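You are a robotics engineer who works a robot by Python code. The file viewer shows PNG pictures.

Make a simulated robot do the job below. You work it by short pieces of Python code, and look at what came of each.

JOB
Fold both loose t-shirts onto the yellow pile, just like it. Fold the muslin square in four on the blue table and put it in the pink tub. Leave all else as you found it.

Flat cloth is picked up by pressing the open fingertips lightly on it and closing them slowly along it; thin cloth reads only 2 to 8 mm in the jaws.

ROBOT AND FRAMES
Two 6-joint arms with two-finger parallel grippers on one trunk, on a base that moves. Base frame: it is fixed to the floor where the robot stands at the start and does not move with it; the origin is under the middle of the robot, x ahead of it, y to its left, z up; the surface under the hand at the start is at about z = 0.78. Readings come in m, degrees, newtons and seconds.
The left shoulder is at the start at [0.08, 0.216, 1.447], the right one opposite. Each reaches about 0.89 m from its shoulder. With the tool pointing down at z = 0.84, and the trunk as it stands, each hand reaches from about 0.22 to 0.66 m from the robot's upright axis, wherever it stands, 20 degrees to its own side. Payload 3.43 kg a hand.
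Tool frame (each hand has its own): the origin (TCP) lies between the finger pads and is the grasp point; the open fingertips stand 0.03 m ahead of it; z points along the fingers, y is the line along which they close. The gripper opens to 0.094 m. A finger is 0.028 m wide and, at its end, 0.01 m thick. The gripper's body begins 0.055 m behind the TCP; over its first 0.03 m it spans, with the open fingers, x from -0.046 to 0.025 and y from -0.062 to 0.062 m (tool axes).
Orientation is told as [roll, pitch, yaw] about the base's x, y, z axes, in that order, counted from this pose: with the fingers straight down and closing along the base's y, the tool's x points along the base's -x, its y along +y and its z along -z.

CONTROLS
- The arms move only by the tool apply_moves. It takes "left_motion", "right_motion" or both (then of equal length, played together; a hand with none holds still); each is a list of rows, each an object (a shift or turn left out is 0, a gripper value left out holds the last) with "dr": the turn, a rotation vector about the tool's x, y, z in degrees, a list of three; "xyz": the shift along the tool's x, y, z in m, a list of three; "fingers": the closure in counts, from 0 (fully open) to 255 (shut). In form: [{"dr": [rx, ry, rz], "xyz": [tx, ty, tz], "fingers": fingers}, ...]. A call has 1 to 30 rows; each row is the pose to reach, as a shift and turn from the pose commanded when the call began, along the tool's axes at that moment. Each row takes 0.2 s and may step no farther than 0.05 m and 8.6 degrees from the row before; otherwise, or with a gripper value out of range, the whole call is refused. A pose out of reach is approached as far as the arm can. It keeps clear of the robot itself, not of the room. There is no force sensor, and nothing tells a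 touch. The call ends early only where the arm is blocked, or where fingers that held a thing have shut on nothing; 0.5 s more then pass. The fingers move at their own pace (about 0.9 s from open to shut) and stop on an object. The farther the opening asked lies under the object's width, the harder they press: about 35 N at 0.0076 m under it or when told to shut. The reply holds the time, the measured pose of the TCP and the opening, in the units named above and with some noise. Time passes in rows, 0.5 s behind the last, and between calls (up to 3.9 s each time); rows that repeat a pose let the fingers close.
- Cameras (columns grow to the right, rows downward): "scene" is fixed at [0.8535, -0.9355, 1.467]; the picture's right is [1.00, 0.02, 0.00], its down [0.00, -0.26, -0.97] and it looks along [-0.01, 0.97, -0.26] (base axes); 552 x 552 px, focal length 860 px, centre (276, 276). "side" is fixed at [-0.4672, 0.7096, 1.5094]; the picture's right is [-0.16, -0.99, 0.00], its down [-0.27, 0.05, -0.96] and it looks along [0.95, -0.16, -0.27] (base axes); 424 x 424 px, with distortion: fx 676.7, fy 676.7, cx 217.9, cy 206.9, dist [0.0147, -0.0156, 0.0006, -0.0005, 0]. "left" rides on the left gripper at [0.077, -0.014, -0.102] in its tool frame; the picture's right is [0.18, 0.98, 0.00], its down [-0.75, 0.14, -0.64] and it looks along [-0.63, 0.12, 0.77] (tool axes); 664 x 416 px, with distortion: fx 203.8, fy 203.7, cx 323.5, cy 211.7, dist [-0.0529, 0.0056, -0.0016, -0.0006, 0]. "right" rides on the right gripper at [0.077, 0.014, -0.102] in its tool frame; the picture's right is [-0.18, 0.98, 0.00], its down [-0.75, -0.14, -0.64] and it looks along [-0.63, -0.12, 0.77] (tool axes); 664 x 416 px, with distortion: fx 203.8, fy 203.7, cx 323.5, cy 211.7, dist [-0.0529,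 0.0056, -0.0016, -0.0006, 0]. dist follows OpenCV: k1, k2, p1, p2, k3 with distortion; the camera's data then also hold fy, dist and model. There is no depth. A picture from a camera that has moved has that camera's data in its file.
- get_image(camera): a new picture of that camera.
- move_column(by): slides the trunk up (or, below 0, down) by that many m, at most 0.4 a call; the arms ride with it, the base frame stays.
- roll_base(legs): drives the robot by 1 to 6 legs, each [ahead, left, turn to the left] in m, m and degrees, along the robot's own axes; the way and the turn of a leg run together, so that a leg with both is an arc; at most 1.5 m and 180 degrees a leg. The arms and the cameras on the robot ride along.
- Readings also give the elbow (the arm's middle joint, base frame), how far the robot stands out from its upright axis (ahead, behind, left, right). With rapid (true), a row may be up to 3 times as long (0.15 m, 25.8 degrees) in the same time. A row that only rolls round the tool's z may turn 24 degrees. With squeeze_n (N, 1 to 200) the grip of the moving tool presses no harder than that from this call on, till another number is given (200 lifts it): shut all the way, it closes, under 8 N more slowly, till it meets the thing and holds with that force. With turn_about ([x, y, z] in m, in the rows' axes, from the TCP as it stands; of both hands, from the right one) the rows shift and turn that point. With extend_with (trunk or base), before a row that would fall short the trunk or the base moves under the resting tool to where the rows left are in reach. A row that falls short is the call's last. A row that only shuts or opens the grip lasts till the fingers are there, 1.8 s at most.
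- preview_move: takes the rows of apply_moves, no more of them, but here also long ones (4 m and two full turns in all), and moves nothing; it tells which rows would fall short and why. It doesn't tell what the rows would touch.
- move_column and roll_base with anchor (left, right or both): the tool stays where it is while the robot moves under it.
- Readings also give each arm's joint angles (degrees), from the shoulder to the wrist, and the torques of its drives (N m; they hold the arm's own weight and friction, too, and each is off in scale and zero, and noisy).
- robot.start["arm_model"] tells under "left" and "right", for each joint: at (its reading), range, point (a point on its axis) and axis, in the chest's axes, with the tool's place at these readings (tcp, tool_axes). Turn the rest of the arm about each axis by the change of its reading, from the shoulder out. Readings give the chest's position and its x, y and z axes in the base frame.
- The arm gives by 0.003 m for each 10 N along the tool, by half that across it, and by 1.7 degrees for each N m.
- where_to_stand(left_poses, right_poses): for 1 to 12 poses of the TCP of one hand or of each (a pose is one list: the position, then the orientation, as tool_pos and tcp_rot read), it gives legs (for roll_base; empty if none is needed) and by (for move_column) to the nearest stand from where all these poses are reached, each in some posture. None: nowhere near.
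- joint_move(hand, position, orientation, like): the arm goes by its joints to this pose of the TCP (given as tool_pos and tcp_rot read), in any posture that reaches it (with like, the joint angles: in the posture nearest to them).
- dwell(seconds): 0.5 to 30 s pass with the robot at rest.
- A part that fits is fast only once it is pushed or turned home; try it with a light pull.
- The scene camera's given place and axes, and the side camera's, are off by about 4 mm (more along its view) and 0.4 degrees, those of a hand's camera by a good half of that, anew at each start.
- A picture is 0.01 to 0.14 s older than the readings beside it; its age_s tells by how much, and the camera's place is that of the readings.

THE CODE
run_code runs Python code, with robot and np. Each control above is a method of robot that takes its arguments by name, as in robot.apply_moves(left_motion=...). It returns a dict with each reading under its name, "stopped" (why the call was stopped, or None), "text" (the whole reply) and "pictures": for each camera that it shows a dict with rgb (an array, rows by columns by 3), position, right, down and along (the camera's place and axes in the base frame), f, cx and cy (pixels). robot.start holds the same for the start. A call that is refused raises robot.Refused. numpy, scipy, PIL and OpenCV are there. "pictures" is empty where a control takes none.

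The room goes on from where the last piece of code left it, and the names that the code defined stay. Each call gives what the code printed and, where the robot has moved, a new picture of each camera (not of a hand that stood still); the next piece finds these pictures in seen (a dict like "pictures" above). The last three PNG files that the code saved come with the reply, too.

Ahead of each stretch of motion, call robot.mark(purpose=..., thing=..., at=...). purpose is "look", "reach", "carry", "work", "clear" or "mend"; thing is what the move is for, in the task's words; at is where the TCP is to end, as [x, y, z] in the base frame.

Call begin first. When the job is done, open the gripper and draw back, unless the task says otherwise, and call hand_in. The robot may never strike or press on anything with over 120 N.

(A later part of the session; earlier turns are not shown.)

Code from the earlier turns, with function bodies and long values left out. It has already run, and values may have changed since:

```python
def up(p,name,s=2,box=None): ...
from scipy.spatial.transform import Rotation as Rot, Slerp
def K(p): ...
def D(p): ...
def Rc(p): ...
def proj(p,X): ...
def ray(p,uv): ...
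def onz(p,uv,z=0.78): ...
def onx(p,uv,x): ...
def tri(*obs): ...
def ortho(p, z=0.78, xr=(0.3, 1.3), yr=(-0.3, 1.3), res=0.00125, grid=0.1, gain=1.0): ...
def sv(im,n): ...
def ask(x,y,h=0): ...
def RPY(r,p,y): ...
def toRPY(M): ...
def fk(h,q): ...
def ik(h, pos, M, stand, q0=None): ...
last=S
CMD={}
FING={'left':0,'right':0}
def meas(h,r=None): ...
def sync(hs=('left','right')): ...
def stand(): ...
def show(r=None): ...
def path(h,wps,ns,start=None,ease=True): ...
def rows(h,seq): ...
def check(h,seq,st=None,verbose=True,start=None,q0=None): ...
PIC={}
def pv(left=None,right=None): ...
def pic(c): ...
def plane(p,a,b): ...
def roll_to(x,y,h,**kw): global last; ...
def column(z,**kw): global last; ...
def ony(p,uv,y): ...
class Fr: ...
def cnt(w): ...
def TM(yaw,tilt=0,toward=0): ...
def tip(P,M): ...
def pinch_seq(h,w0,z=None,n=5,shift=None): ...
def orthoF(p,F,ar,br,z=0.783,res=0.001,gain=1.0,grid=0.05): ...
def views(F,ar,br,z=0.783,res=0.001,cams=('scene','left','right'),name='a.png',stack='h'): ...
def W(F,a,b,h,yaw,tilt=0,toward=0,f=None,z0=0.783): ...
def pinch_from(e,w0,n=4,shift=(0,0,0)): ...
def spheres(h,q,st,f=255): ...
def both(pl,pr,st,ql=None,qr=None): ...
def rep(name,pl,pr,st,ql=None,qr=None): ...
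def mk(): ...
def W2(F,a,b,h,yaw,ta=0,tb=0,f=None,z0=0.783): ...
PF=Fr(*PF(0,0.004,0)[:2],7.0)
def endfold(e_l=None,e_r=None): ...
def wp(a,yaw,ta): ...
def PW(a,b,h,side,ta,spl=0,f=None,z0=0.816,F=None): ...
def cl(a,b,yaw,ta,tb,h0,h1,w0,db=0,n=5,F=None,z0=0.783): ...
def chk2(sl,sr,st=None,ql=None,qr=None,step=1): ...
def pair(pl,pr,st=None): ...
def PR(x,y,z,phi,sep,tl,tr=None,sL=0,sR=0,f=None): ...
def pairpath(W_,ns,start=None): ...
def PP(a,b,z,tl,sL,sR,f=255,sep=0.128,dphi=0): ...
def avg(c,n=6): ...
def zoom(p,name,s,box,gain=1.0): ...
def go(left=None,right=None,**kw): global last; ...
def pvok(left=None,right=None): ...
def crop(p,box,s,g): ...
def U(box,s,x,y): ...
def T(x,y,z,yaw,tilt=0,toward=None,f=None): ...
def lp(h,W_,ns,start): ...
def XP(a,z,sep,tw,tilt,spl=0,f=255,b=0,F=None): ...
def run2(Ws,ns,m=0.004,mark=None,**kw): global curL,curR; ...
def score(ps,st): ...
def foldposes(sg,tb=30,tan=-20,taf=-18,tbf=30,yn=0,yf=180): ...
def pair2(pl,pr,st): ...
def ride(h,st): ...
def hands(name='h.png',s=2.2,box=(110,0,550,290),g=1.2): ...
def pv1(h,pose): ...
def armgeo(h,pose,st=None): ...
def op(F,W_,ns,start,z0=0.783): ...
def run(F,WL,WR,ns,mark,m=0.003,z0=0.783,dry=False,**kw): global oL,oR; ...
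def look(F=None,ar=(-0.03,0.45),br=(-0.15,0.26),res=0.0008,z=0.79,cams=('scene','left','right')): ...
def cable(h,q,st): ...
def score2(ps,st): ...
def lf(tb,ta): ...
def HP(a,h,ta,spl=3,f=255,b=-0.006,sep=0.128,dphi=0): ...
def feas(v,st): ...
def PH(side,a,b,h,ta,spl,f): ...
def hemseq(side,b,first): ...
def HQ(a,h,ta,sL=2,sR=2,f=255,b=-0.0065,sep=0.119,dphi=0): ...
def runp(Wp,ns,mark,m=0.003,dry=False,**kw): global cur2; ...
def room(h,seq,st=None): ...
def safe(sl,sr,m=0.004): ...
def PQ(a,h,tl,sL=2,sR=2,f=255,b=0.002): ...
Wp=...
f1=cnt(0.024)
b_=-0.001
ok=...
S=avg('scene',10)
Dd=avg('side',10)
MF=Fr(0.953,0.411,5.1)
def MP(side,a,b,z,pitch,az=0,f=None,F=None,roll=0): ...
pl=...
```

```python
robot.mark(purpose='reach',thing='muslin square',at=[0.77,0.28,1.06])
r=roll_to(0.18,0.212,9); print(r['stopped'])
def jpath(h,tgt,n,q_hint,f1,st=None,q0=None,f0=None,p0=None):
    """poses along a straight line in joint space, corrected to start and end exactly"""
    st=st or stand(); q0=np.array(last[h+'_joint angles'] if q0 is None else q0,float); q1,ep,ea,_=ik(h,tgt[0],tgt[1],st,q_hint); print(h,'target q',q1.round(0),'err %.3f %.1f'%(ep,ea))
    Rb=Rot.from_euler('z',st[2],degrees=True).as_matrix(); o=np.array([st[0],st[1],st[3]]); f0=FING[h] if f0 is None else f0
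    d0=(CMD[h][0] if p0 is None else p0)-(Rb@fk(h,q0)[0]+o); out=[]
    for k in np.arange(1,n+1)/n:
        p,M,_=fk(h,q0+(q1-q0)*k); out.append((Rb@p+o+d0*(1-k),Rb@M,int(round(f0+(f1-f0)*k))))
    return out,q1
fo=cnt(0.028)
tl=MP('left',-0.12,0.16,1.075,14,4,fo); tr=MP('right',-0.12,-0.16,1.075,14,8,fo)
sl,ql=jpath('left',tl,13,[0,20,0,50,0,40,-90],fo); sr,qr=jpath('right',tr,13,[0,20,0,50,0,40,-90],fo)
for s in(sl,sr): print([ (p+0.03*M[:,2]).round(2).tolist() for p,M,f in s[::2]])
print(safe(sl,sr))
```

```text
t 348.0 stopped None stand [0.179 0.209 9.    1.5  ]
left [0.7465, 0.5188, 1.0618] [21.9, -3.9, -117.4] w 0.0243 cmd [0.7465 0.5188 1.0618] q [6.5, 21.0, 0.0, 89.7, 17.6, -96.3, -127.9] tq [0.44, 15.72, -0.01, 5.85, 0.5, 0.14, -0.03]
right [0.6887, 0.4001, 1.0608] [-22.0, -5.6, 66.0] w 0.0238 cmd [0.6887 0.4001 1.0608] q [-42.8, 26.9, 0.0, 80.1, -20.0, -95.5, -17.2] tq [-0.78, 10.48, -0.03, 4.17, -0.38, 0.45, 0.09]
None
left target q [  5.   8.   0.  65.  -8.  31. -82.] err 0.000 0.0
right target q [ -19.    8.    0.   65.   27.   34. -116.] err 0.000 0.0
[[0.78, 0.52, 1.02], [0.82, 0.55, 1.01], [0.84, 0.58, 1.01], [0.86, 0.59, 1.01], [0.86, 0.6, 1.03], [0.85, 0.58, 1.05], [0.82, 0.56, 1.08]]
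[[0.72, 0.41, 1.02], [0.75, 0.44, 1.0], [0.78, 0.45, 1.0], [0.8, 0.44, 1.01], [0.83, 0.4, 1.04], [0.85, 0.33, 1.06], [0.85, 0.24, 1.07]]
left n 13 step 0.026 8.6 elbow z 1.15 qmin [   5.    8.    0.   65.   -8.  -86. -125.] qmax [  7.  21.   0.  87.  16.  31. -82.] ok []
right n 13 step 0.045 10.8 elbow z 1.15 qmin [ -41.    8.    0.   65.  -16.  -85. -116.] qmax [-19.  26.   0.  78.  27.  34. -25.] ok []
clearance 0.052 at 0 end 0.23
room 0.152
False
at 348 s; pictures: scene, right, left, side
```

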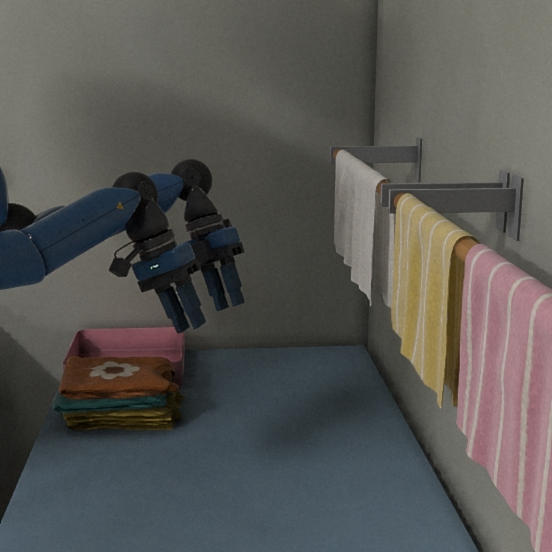

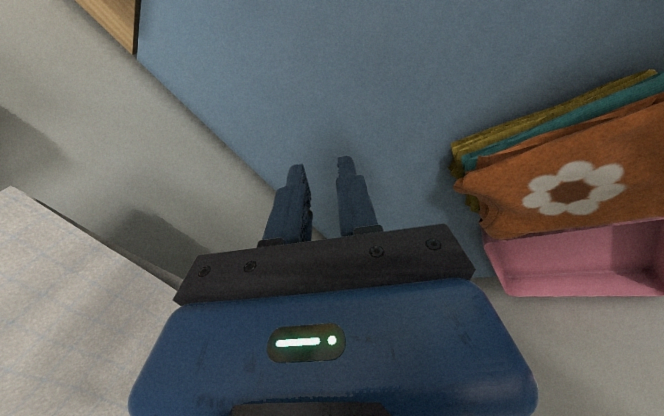

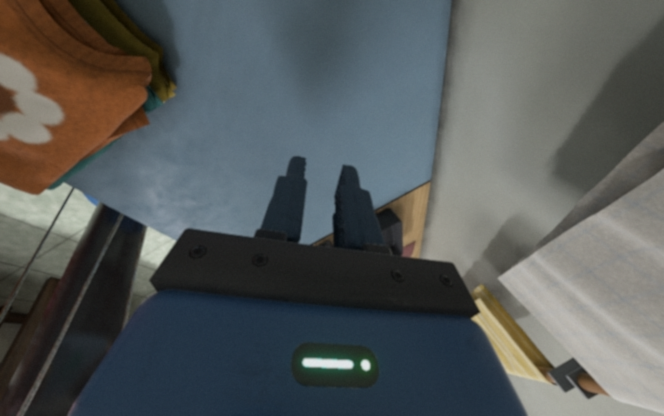

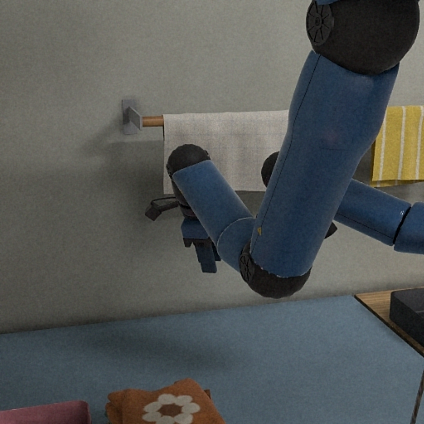

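```python
def boxd(C,lo,hi): return np.linalg.norm(np.maximum(np.maximum(np.array(lo)-C,C-np.array(hi)),0),axis=1)
def room(h,seq,st=None,q0=None):
    """least gap between the arm and the chest of drawers, the shirt pile and the table tops"""
    st=st or stand(); q=last[h+'_joint angles'] if q0 is None else q0; g=9
    for p,M,f in seq:
        q=ik(h,p,M,st,q)[0]; C,r=spheres(h,q,st)
        g=min(g,(boxd(C,(-1,0.49,0),(0.16,1.1,0.94))-r).min(),(boxd(C,(0.41,0.525,0),(0.645,0.72,0.875))-r).min()+0.01,(C[:17,2]-r[:17]-0.83).min())
    return g
tl=MP('left',-0.10,0.16,1.08,16,4,fo); tr=MP('right',-0.10,-0.16,1.08,16,8,fo)
sl,ql=jpath('left',tl,17,[0,20,0,50,0,40,-90],fo); sr,qr=jpath('right',tr,17,[0,20,0,50,0,40,-90],fo)
for z in(1.45,1.4,1.35,1.30):
    st=tuple(stand()[:3])+(z,); ql,qr=rep(str(z),tl,tr,st,ql,qr); print('  room',round(room('left',[tl],st,ql),3))
```

```text
left target q [  4.  12.   0.  58.  -7.  35. -83.] err 0.000 0.0
right target q [ -18.   12.    0.   59.   23.   38. -112.] err 0.000 0.0
1.45 L err 0.000 0.0 [  4.   9.  73.  -9.  25. -80.] R err 0.000 0.0 [ -18.    9.   73.   30.   28. -121.] clr 0.230 elb 1.10 1.10
  room 0.11
1.4 L err 0.000 0.0 [  4.   8.  84. -15.  15. -75.] R err 0.000 0.0 [ -18.    7.   84.   43.   20. -135.] clr 0.230 elb 1.05 1.05
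  room 0.102
1.35 L err 0.000 0.0 [  4.   7.  93. -33.   7. -56.] R err 0.000 0.0 [ -18.    7.   93.   66.   15. -159.] clr 0.230 elb 1.00 1.00
  room 0.071
1.3 L err 0.000 0.0 [   4.    8.  100. -127.    5.   38.] R err 0.004 2.9 [ -18.    8.   98.   77.   13. -171.] clr 0.230 elb 0.95 0.95
  room 0.042
at 348 s; pictures: none, as the robot has not moved
```

```python
tl=MP('left',-0.105,0.16,1.112,34,3,fo); tr=MP('right',-0.105,-0.16,1.112,34,6,fo)
sl,ql=jpath('left',tl,19,[0,20,0,50,0,40,-90],fo); sr,qr=jpath('right',tr,19,[0,20,0,50,0,40,-90],fo)
for s in(sl,sr): print([ (p+0.03*M[:,2]).round(2).tolist() for p,M,f in s[::2]])
a_,b_=ql,qr
for z in(1.45,1.4,1.35,1.29):
    st=tuple(stand()[:3])+(z,); a_,b_=rep(str(z),tl,tr,st,a_,b_); print('  room',round(room('left',[tl],st,a_),3))
print(safe(sl,sr))
```

```text
left target q [  4.  24.   0.  33.  -5.  67. -85.] err 0.000 0.0
right target q [ -18.   24.    0.   33.   14.   69. -105.] err 0.000 0.0
[[0.78, 0.52, 1.03], [0.83, 0.54, 1.01], [0.86, 0.57, 1.01], [0.89, 0.59, 1.01], [0.91, 0.6, 1.02], [0.91, 0.61, 1.04], [0.91, 0.61, 1.06], [0.9, 0.6, 1.08], [0.87, 0.58, 1.09], [0.83, 0.56, 1.11]]
[[0.72, 0.41, 1.02], [0.76, 0.44, 1.01], [0.79, 0.46, 1.0], [0.82, 0.47, 1.01], [0.84, 0.47, 1.02], [0.86, 0.45, 1.04], [0.88, 0.42, 1.06], [0.89, 0.37, 1.08], [0.88, 0.31, 1.1], [0.86, 0.24, 1.11]]
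1.45 L err 0.000 0.0 [  4.  16.  56.  -6.  52. -84.] R err 0.000 0.0 [ -18.   16.   56.   17.   54. -109.] clr 0.227 elb 1.11 1.11
  room 0.076
1.4 L err 0.000 0.0 [  4.  13.  70.  -7.  41. -82.] R err 0.000 0.0 [ -18.   13.   70.   20.   44. -114.] clr 0.227 elb 1.06 1.06
  room 0.076
1.35 L err 0.000 0.0 [  4.  12.  81.  -8.  32. -80.] R err 0.000 0.0 [ -18.   12.   81.   24.   35. -119.] clr 0.227 elb 1.00 1.00
  room 0.062
1.29 L err 0.000 0.0 [  4.  12.  91. -12.  21. -76.] R err 0.000 0.0 [ -18.   12.   92.   33.   25. -129.] clr 0.227 elb 0.94 0.94
  room 0.027
left n 19 step 0.027 6.8 elbow z 1.18 qmin [   4.   22.    0.   33.   -5.  -87. -126.] qmax [  7.  24.   0.  86.  17.  67. -85.] ok []
right n 19 step 0.033 8.6 elbow z 1.18 qmin [ -42.   24.    0.   33.  -23.  -86. -105.] qmax [-18.  27.   0.  76.  14.  69. -22.] ok []
clearance 0.05 at 0 end 0.227
room 0.076
False
at 348 s; pictures: none, as the robot has not moved
```

```python
def jpath(h,tgt,n,q_hint,f1,st=None,q0=None,f0=None,p0=None,ex=(1,1,1,1,1,1,1)):
    st=st or stand(); q0=np.array(last[h+'_joint angles'] if q0 is None else q0,float); q1,ep,ea,_=ik(h,tgt[0],tgt[1],st,q_hint); print(h,'target q',q1.round(0),'err %.3f %.1f'%(ep,ea))
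    Rb=Rot.from_euler('z',st[2],degrees=True).as_matrix(); o=np.array([st[0],st[1],st[3]]); f0=FING[h] if f0 is None else f0
    d0=(CMD[h][0] if p0 is None else p0)-(Rb@fk(h,q0)[0]+o); out=[]
    for k in np.arange(1,n+1)/n:
        p,M,_=fk(h,q0+(q1-q0)*k**np.array(ex,float)); out.append((Rb@p+o+d0*(1-k),Rb@M,int(round(f0+(f1-f0)*k))))
    return out,q1
tl=MP('left',-0.10,0.16,1.112,34,3,fo); tr=MP('right',-0.10,-0.16,1.112,34,6,fo)
sl,ql=jpath('left',tl,22,[0,20,0,50,0,40,-90],fo,ex=(1,1,1,1.25,1,1,1)); sr,qr=jpath('right',tr,22,[0,20,0,50,0,40,-90],fo,ex=(0.8,1,1,1.25,1,1,1))
for s in(sl,sr): print([ (p+0.03*M[:,2]).round(2).tolist() for p,M,f in s[::3]])
if safe(sl,sr):
    robot.mark(purpose='reach',thing='muslin square',at=tr[0].tolist())
    if go(sl,sr):
        r=column(1.315,anchor='both'); print(r['stopped'],r['left_elbow'])
hands(box=(100,0,600,300),s=2); ML1,MR1=dict(PIC['left']),dict(PIC['right'])
```

```text
left target q [  4.  26.   0.  29.  -5.  69. -85.] err 0.000 0.0
right target q [ -18.   26.    0.   30.   14.   70. -104.] err 0.000 0.0
[[0.78, 0.52, 1.04], [0.85, 0.55, 1.04], [0.89, 0.58, 1.05], [0.92, 0.6, 1.06], [0.93, 0.61, 1.08], [0.92, 0.61, 1.09], [0.89, 0.59, 1.1], [0.84, 0.56, 1.11]]
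[[0.73, 0.41, 1.03], [0.79, 0.44, 1.03], [0.83, 0.46, 1.04], [0.86, 0.46, 1.05], [0.89, 0.44, 1.07], [0.9, 0.39, 1.09], [0.9, 0.32, 1.1], [0.87, 0.24, 1.11]]
left n 22 step 0.025 7.0 elbow z 1.18 qmin [   4.   22.    0.   29.   -5.  -88. -126.] qmax [  7.  26.   0.  87.  17.  69. -85.] ok []
right n 22 step 0.027 7.0 elbow z 1.19 qmin [ -41.   26.    0.   30.  -18.  -87. -104.] qmax [-18.  28.   0.  78.  14.  70. -21.] ok []
clearance 0.052 at 0 end 0.227
room 0.076
t 353.6 stopped None stand [0.179 0.209 9.    1.5  ]
left [0.8135, 0.5583, 1.0958] [124.2, -0.1, -81.8] w 0.0274 cmd [0.8145 0.558  1.0952] q [3.8, 24.7, 0.0, 31.9, -4.0, 67.6, -85.8] tq [0.49, 15.45, -0.08, 5.37, 0.1, 0.73, -0.04]
right [0.8427, 0.2378, 1.0963] [-124.1, 0.0, 101.2] w 0.0268 cmd [0.8432 0.238  1.0952] q [-17.6, 23.9, 0.0, 33.6, 13.6, 68.1, -104.0] tq [-0.99, 8.6, 0.54, 3.89, -0.22, 1.05, 0.0]
t 356.9 stopped None stand [0.179 0.209 9.    1.315]
left [0.8142, 0.5579, 1.0963] [124.1, -0.1, -81.8] w 0.0274 cmd [0.8142 0.5579 1.0963] q [3.7, 11.9, 0.0, 87.1, -8.6, 25.5, -79.6] tq [0.47, 13.54, -0.05, 6.57, 0.23, 0.85, -0.09]
right [0.8429, 0.2379, 1.0975] [-124.0, 0.1, 101.3] w 0.0268 cmd [0.8429 0.2379 1.0975] q [-17.6, 11.6, 0.0, 87.8, 27.4, 28.4, -123.3] tq [-0.7, 8.01, 0.29, 4.78, -0.35, 1.12, 0.05]
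None [0.334, 0.463, 0.969]
at 357 s; pictures: scene, right, left, side, h.png
```

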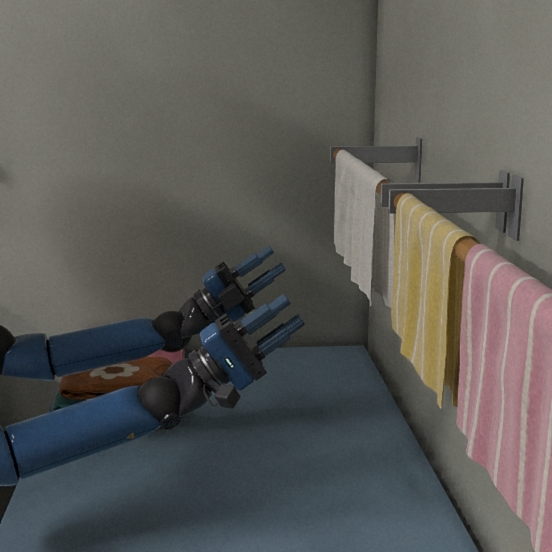

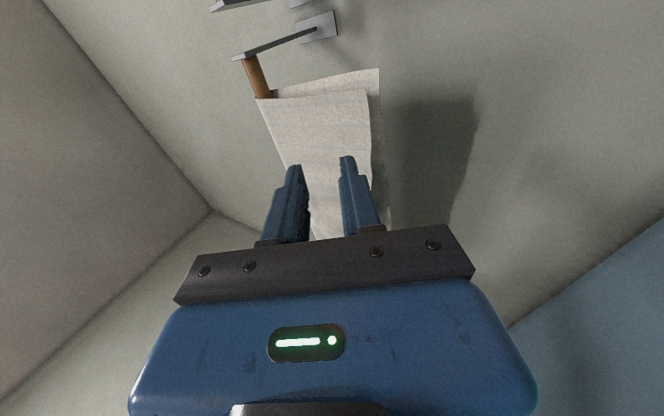

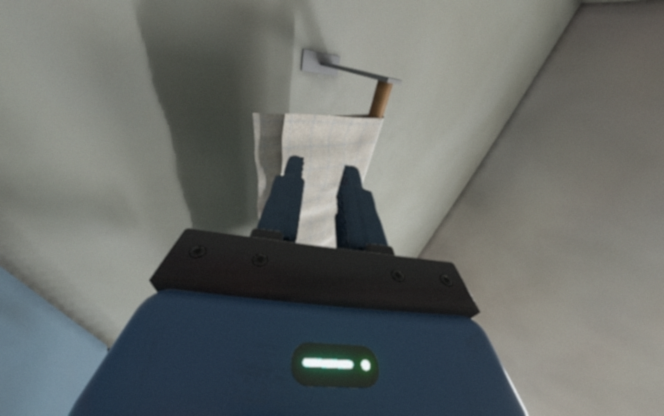

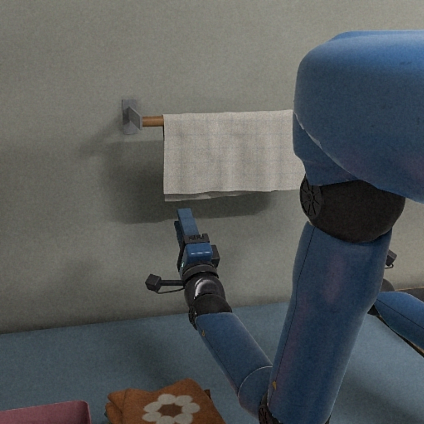

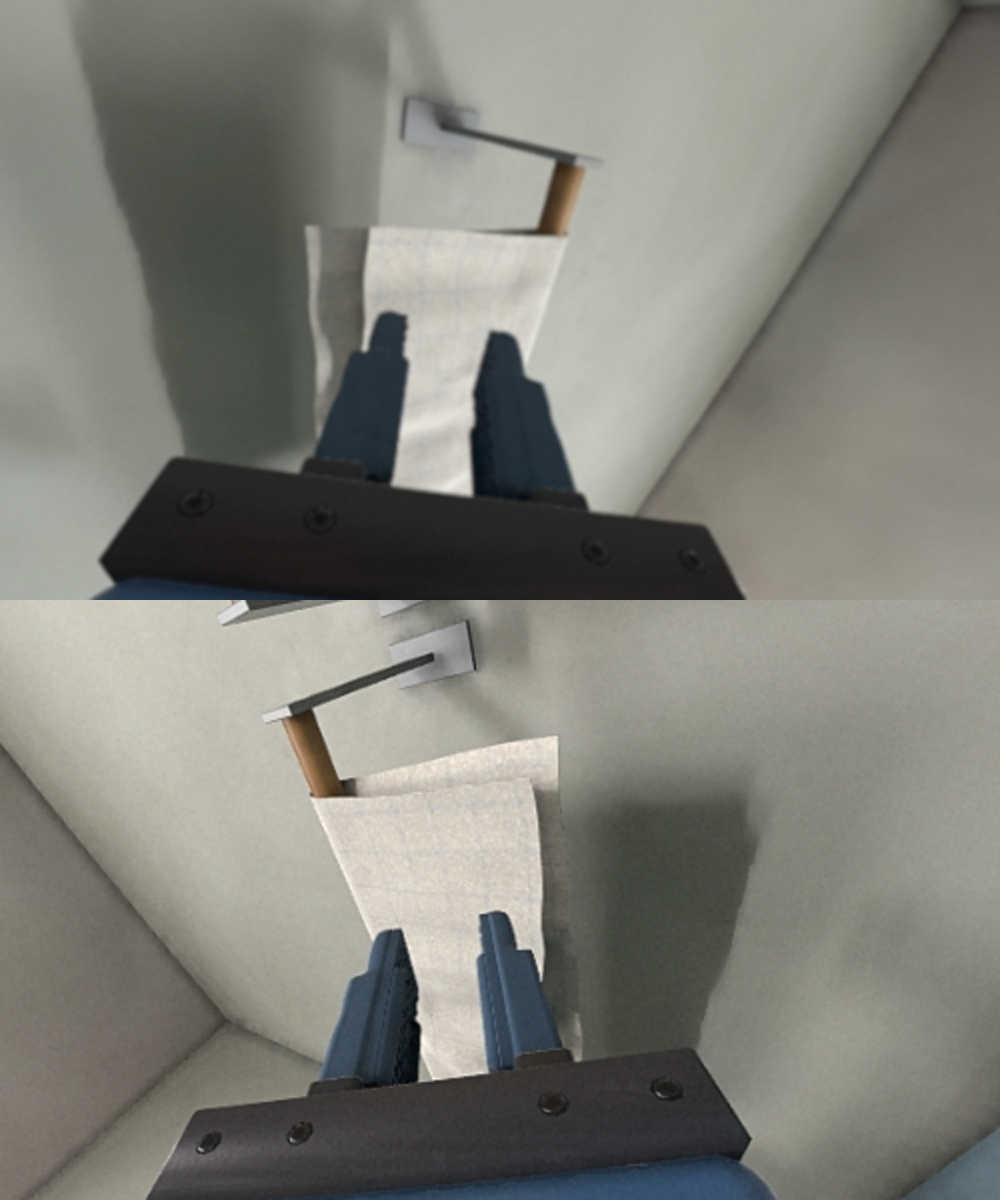

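```python
def mf(X): X=X[0] if isinstance(X,tuple) else X; return np.r_[MF.inv(X)[0],X[2]].round(4)
sc=lambda u,v:(u+3.0-0.5,v-3.9-0.5)
for nm,obs in(('FL',[(ML1,(285,113.6)),(Dd,(163.2,193.5)),(S,sc(334.3,244.2))]),('BL',[(ML1,(252.6,112.1)),(Dd,(164.5,200.8))]),('FR',[(MR1,(365.2,89.1)),(Dd,(320.3,188.2)),(S,sc(370.5,306))]),('BR',[(MR1,(378.2,67.6)),(S,sc(392,308))])):
    X=tri(*obs); print(nm,mf(X),X[1])
tl=MP('left',-0.035,0.161,1.11,46,2,fo); tr=MP('right',-0.035,-0.161,1.108,46,3,fo)
sl=path('left',[tl],[4]); sr=path('right',[tr],[4])
if safe(sl,sr):
    robot.mark(purpose='reach',thing='muslin square',at=tr[0].tolist()); go(sl,sr)
hands(box=(200,40,480,240),s=3.5); ML2,MR2=dict(PIC['left']),dict(PIC['right'])
zoom(avg('scene',6),'s.png',5,(270,200,430,350),1.5)
```

```text
FL [0.0048 0.1812 1.1335] [0.0023, 0.0035, 0.0019]
BL [0.042  0.1729 1.1096] [0.0012, 0.0012]
FR [ 0.0042 -0.1833  1.1244] [0.0025, 0.0028, 0.002]
BR [ 0.0312 -0.1961  1.1227] [0.0006, 0.0006]
left n 4 step 0.017 3.0 elbow z 0.98 qmin [  3.  16.   0.  49.  -8.  32. -84.] qmax [  4.  32.   0.  79.  -4.  55. -81.] ok []
right n 4 step 0.018 3.1 elbow z 0.98 qmin [ -17.   16.    0.   51.   13.   34. -118.] qmax [ -15.   31.    0.   80.   22.   57. -109.] ok []
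clearance 0.227 at 0 end 0.227
room 0.042
t 358.7 stopped None stand [0.179 0.209 9.    1.315]
left [0.8836, 0.565, 1.0867] [135.8, 0.1, -82.9] w 0.0274 cmd [0.8831 0.5657 1.0884] q [3.0, 30.9, 0.0, 50.6, -4.2, 54.4, -84.1] tq [0.28, 19.11, -0.06, 6.2, 0.19, 0.66, -0.08]
right [0.9123, 0.2447, 1.0844] [-135.9, -0.1, 98.1] w 0.0268 cmd [0.9118 0.2446 1.0864] q [-15.0, 30.1, 0.0, 51.6, 13.3, 56.1, -108.9] tq [-0.73, 11.35, -0.11, 4.4, -0.3, 1.05, 0.03]
at 359 s; pictures: scene, right, left, side, h.png, s.png
```

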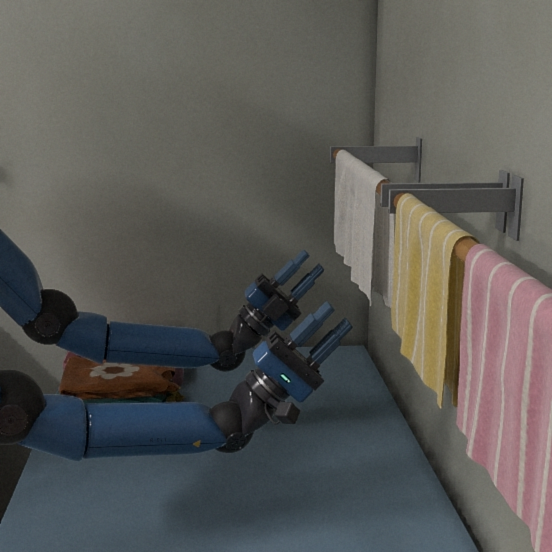

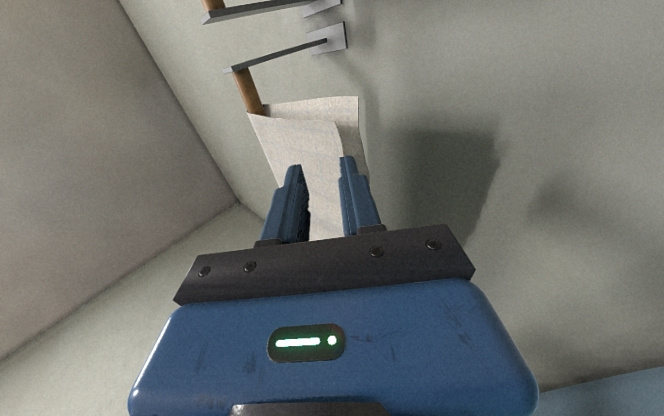

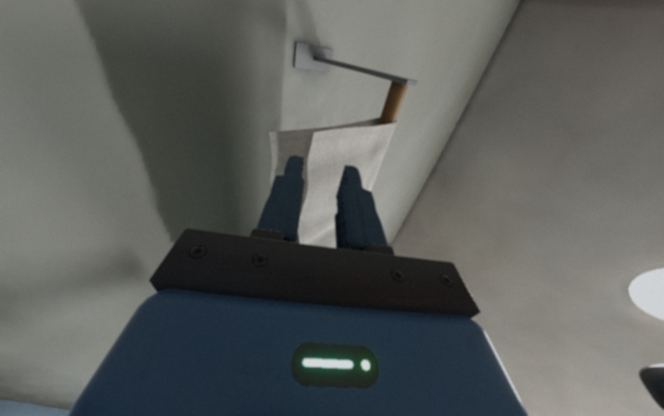

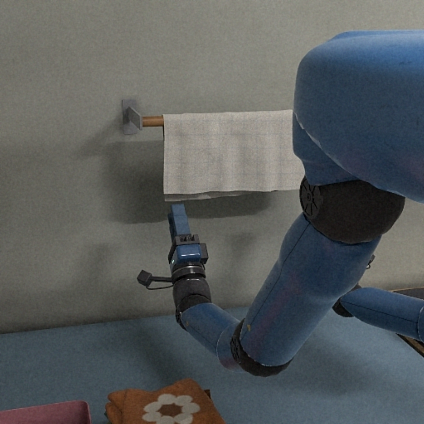

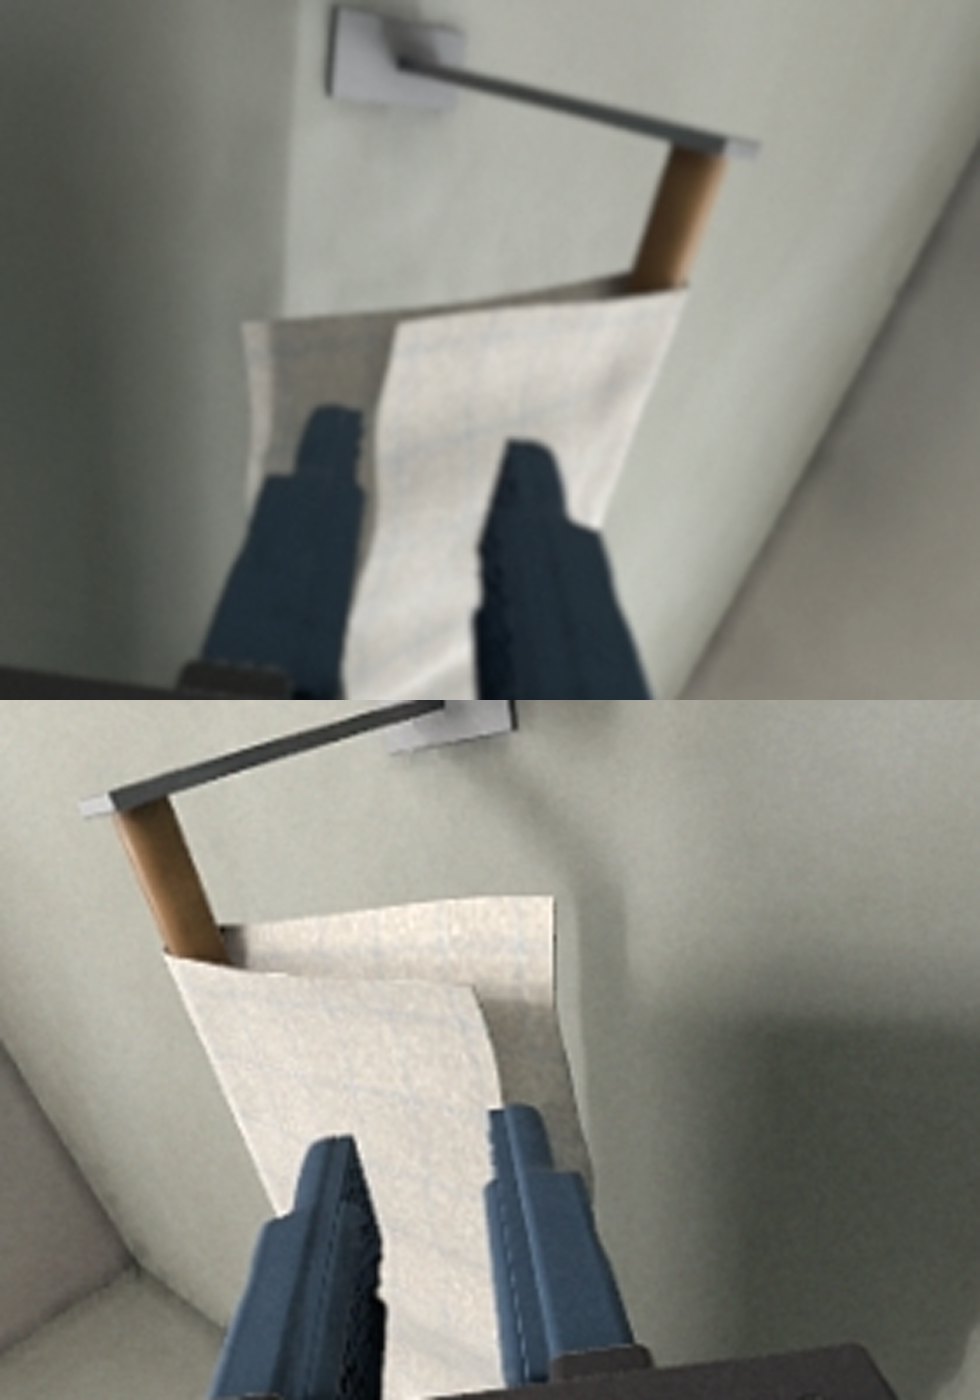

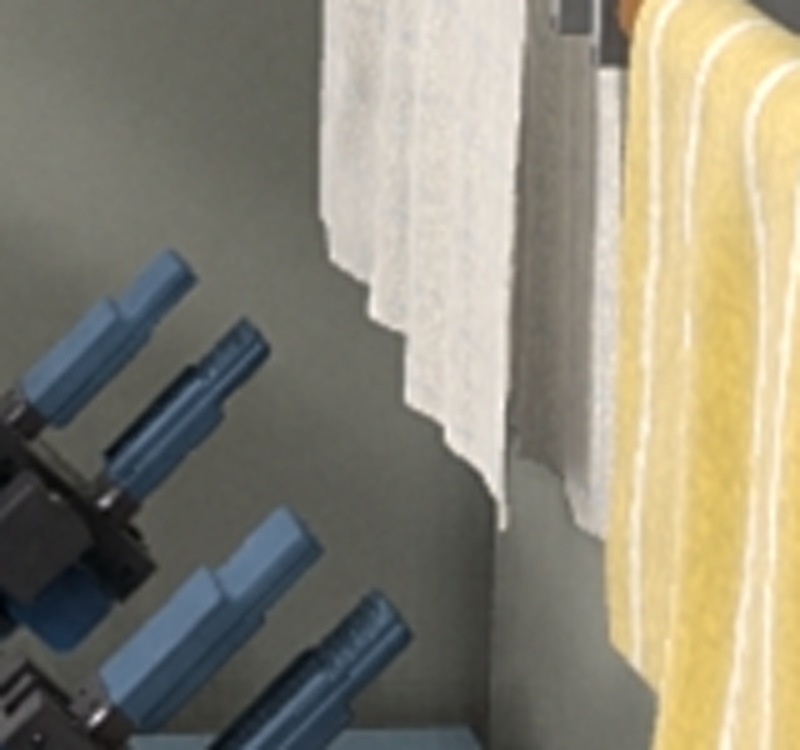

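```python
oL_=[(ML1,(285,113.6)),(ML2,(313.3,131.9))]; oR_=[(MR1,(365.2,89.1)),(MR2,(334.7,121.3))]
for nm,obs in(('FL',oL_),('FL',oL_+[(S,sc(334.3,244.2))]),('FR',oR_),('FR',oR_+[(S,sc(370.5,306))])):
    X=tri(*obs); print(nm,mf(X),X[1])
# fingertips as the scene camera sees them, to check its offset
for h in('left','right'):
    p,M=meas(h); print(h,[np.round(proj(PIC['scene'],p+M@[0,y,0.03]),1) for y in(-0.0185,0.0185)])
print([(270+x/5,200+y/5) for x,y in((182,263),(257,333),(305,528),(397,613))])
```

```text
FL [0.0045 0.1798 1.1317] [0.0002, 0.0002]
FL [0.0037 0.1801 1.1317] [0.0005, 0.0005, 0.0009]
FR [ 0.0058 -0.1852  1.126 ] [0.0001, 0.0001]
FR [ 0.0026 -0.1864  1.1239] [0.0006, 0.0008, 0.0003]
left [array([[324.4, 262.5]]), array([[310. , 248.9]])]
right [array([[335.1, 300.8]]), array([[352.9, 317.3]])]
[(306.4, 252.6), (321.4, 266.6), (331.0, 305.6), (349.4, 322.6)]
at 359 s; pictures: none, as the robot has not moved
```

```python
gl=MP('left',0.016,0.161,1.152,46,1,fo); gr=MP('right',0.014,-0.167,1.145,46,1,fo)
sl=path('left',[MP('left',-0.008,0.161,1.125,46,1,fo),gl],[2,3]); sr=path('right',[MP('right',-0.01,-0.166,1.119,46,2,fo),gr],[2,3])
if safe(sl,sr):
    robot.mark(purpose='reach',thing='muslin square',at=gr[0].tolist()); go(sl,sr)
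hands(box=(230,80,430,230),s=4.5)
zoom(avg('scene',6),'s.png',6,(290,200,430,350),1.5)
```

```text
left n 5 step 0.017 0.5 elbow z 1.04 qmin [  3.  35.   0.  36.  -5.  56. -83.] qmax [  3.  43.   0.  45.  -5.  58. -83.] ok []
right n 5 step 0.015 0.5 elbow z 1.03 qmin [ -15.   34.    0.   39.   13.   58. -109.] qmax [ -14.   41.    0.   47.   14.   59. -109.] ok []
clearance 0.23 at 0 end 0.232
room 0.061
t 360.8 stopped None stand [0.179 0.209 9.    1.315]
left [0.9338, 0.5702, 1.1296] [135.9, 0.1, -83.8] w 0.0274 cmd [0.9339 0.5706 1.1304] q [2.7, 42.1, 0.0, 38.5, -4.6, 55.5, -83.6] tq [0.59, 21.15, -0.04, 6.54, 0.06, 0.6, 0.0]
right [0.961, 0.2431, 1.1218] [-136.0, 0.0, 96.3] w 0.0268 cmd [0.9611 0.2437 1.1234] q [-13.2, 39.9, 0.0, 41.1, 13.2, 56.9, -108.9] tq [-1.07, 12.65, -0.68, 4.37, -0.34, 0.95, 0.06]
at 361 s; pictures: scene, right, left, side, h.png, s.png
```

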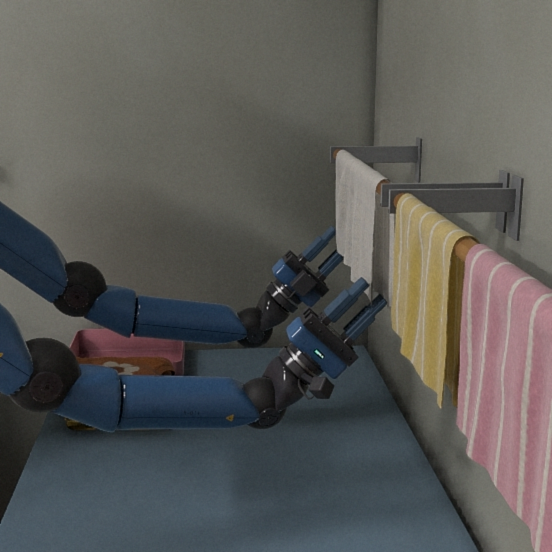

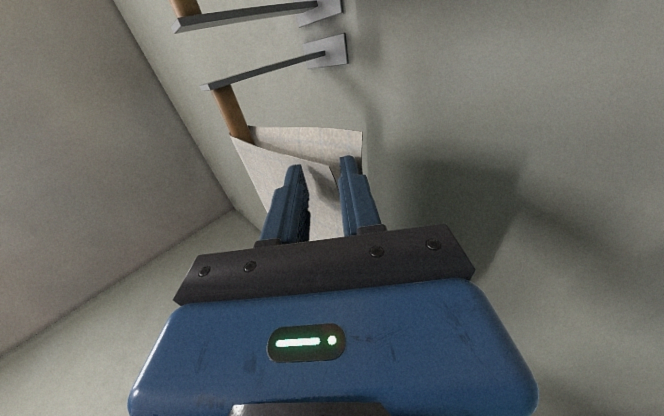

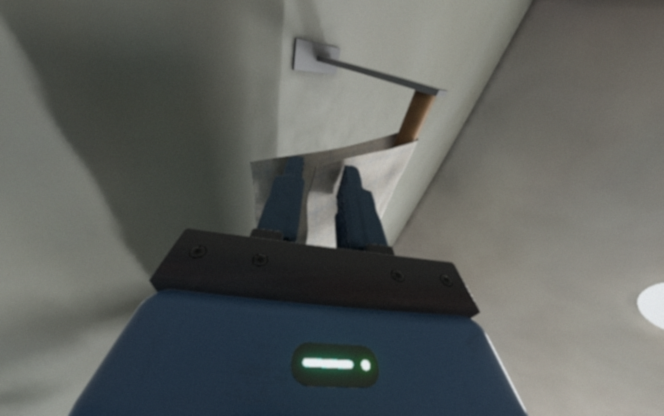

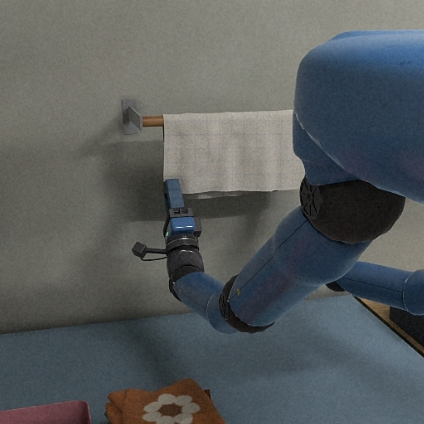

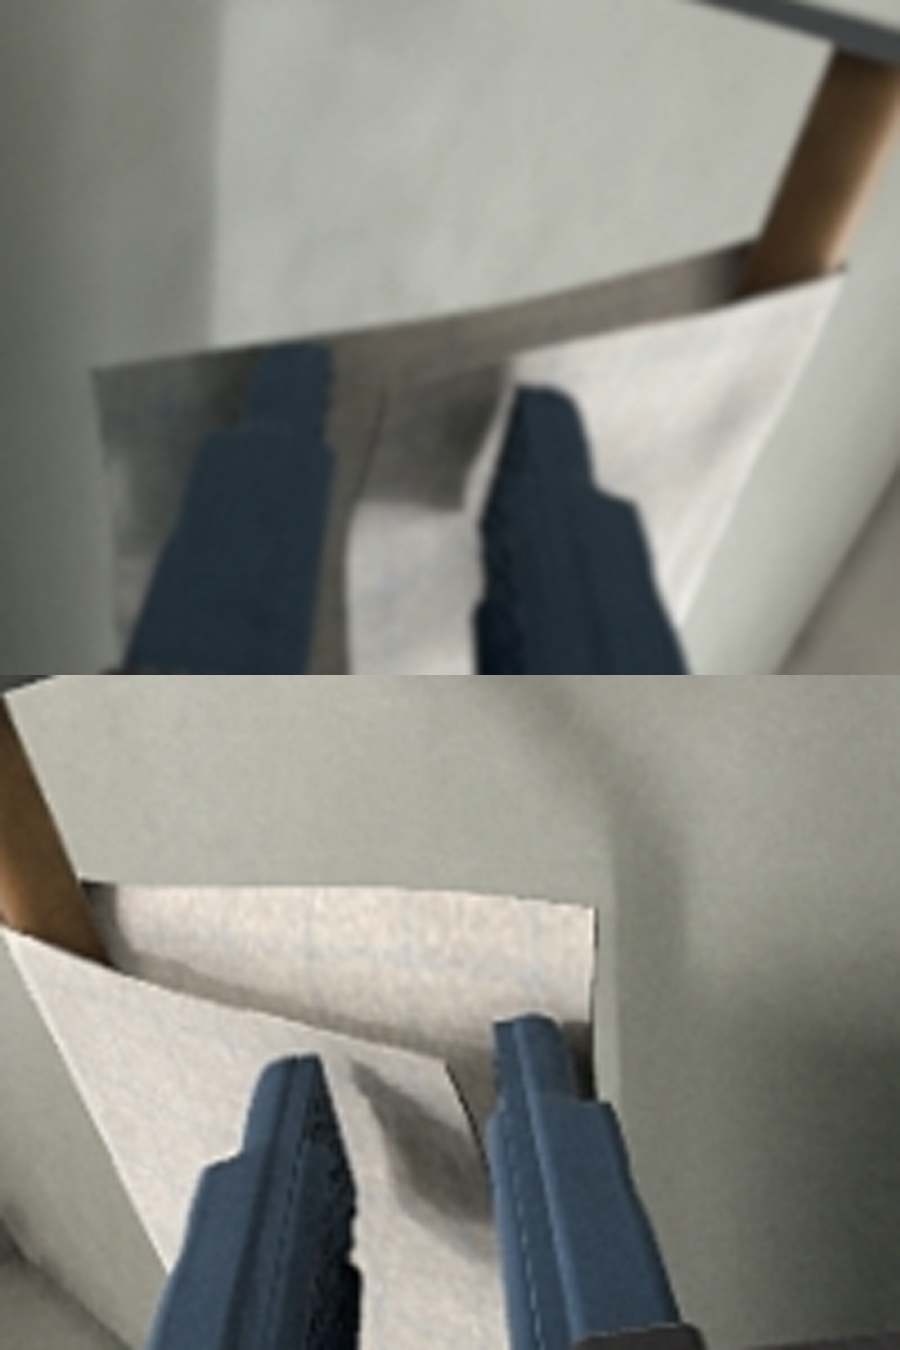

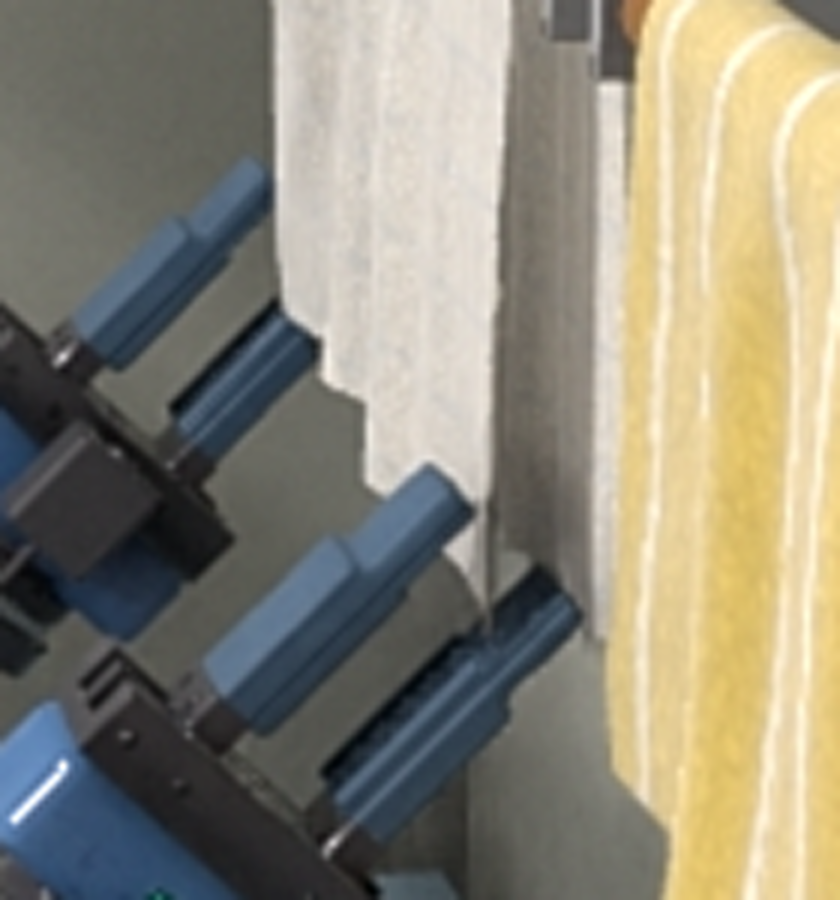

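```python
def cseq(h,a,b,z):
    s=[MP(h,a,b,z+0.003*k,46,1,cnt(0.028-0.016*k)) for k in(0.33,0.67,1)]+[MP(h,a,b,z+0.003,46,1,255)]*2
    return s
sl=cseq('left',0.016,0.161,1.152); sr=cseq('right',0.014,-0.167,1.145)
if safe(sl,sr):
    robot.mark(purpose='reach',thing='muslin square',at=sr[-1][0].tolist()); go(sl,sr)
hands(box=(230,80,430,230),s=4.5)
zoom(avg('scene',6),'s.png',6,(290,200,430,350),1.5)
```

```text
left n 5 step 0.001 0.0 elbow z 1.08 qmin [  3.  43.   0.  37.  -5.  56. -83.] qmax [  3.  43.   0.  37.  -5.  56. -83.] ok []
right n 5 step 0.001 0.0 elbow z 1.06 qmin [ -14.   41.    0.   40.   14.   57. -110.] qmax [ -14.   41.    0.   41.   14.   57. -109.] ok []
clearance 0.232 at 0 end 0.232
room 0.101
t 364.2 stopped None stand [0.179 0.209 9.    1.315]
left [0.9339, 0.5702, 1.1322] [135.8, 0.1, -83.8] w 0.0017 cmd [0.9339 0.5706 1.1334] q [2.7, 41.8, 0.0, 39.4, -4.7, 54.8, -83.5] tq [0.48, 21.5, -0.09, 6.32, 0.11, 0.62, -0.06]
right [0.9607, 0.2434, 1.1254] [-135.9, 0.0, 95.9] w 0.0017 cmd [0.9611 0.2437 1.1264] q [-13.4, 39.5, 0.0, 42.5, 13.8, 55.9, -109.8] tq [-1.02, 12.31, 0.45, 4.75, -0.12, 0.94, -0.07]
at 364 s; pictures: scene, right, left, side, h.png, s.png
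```

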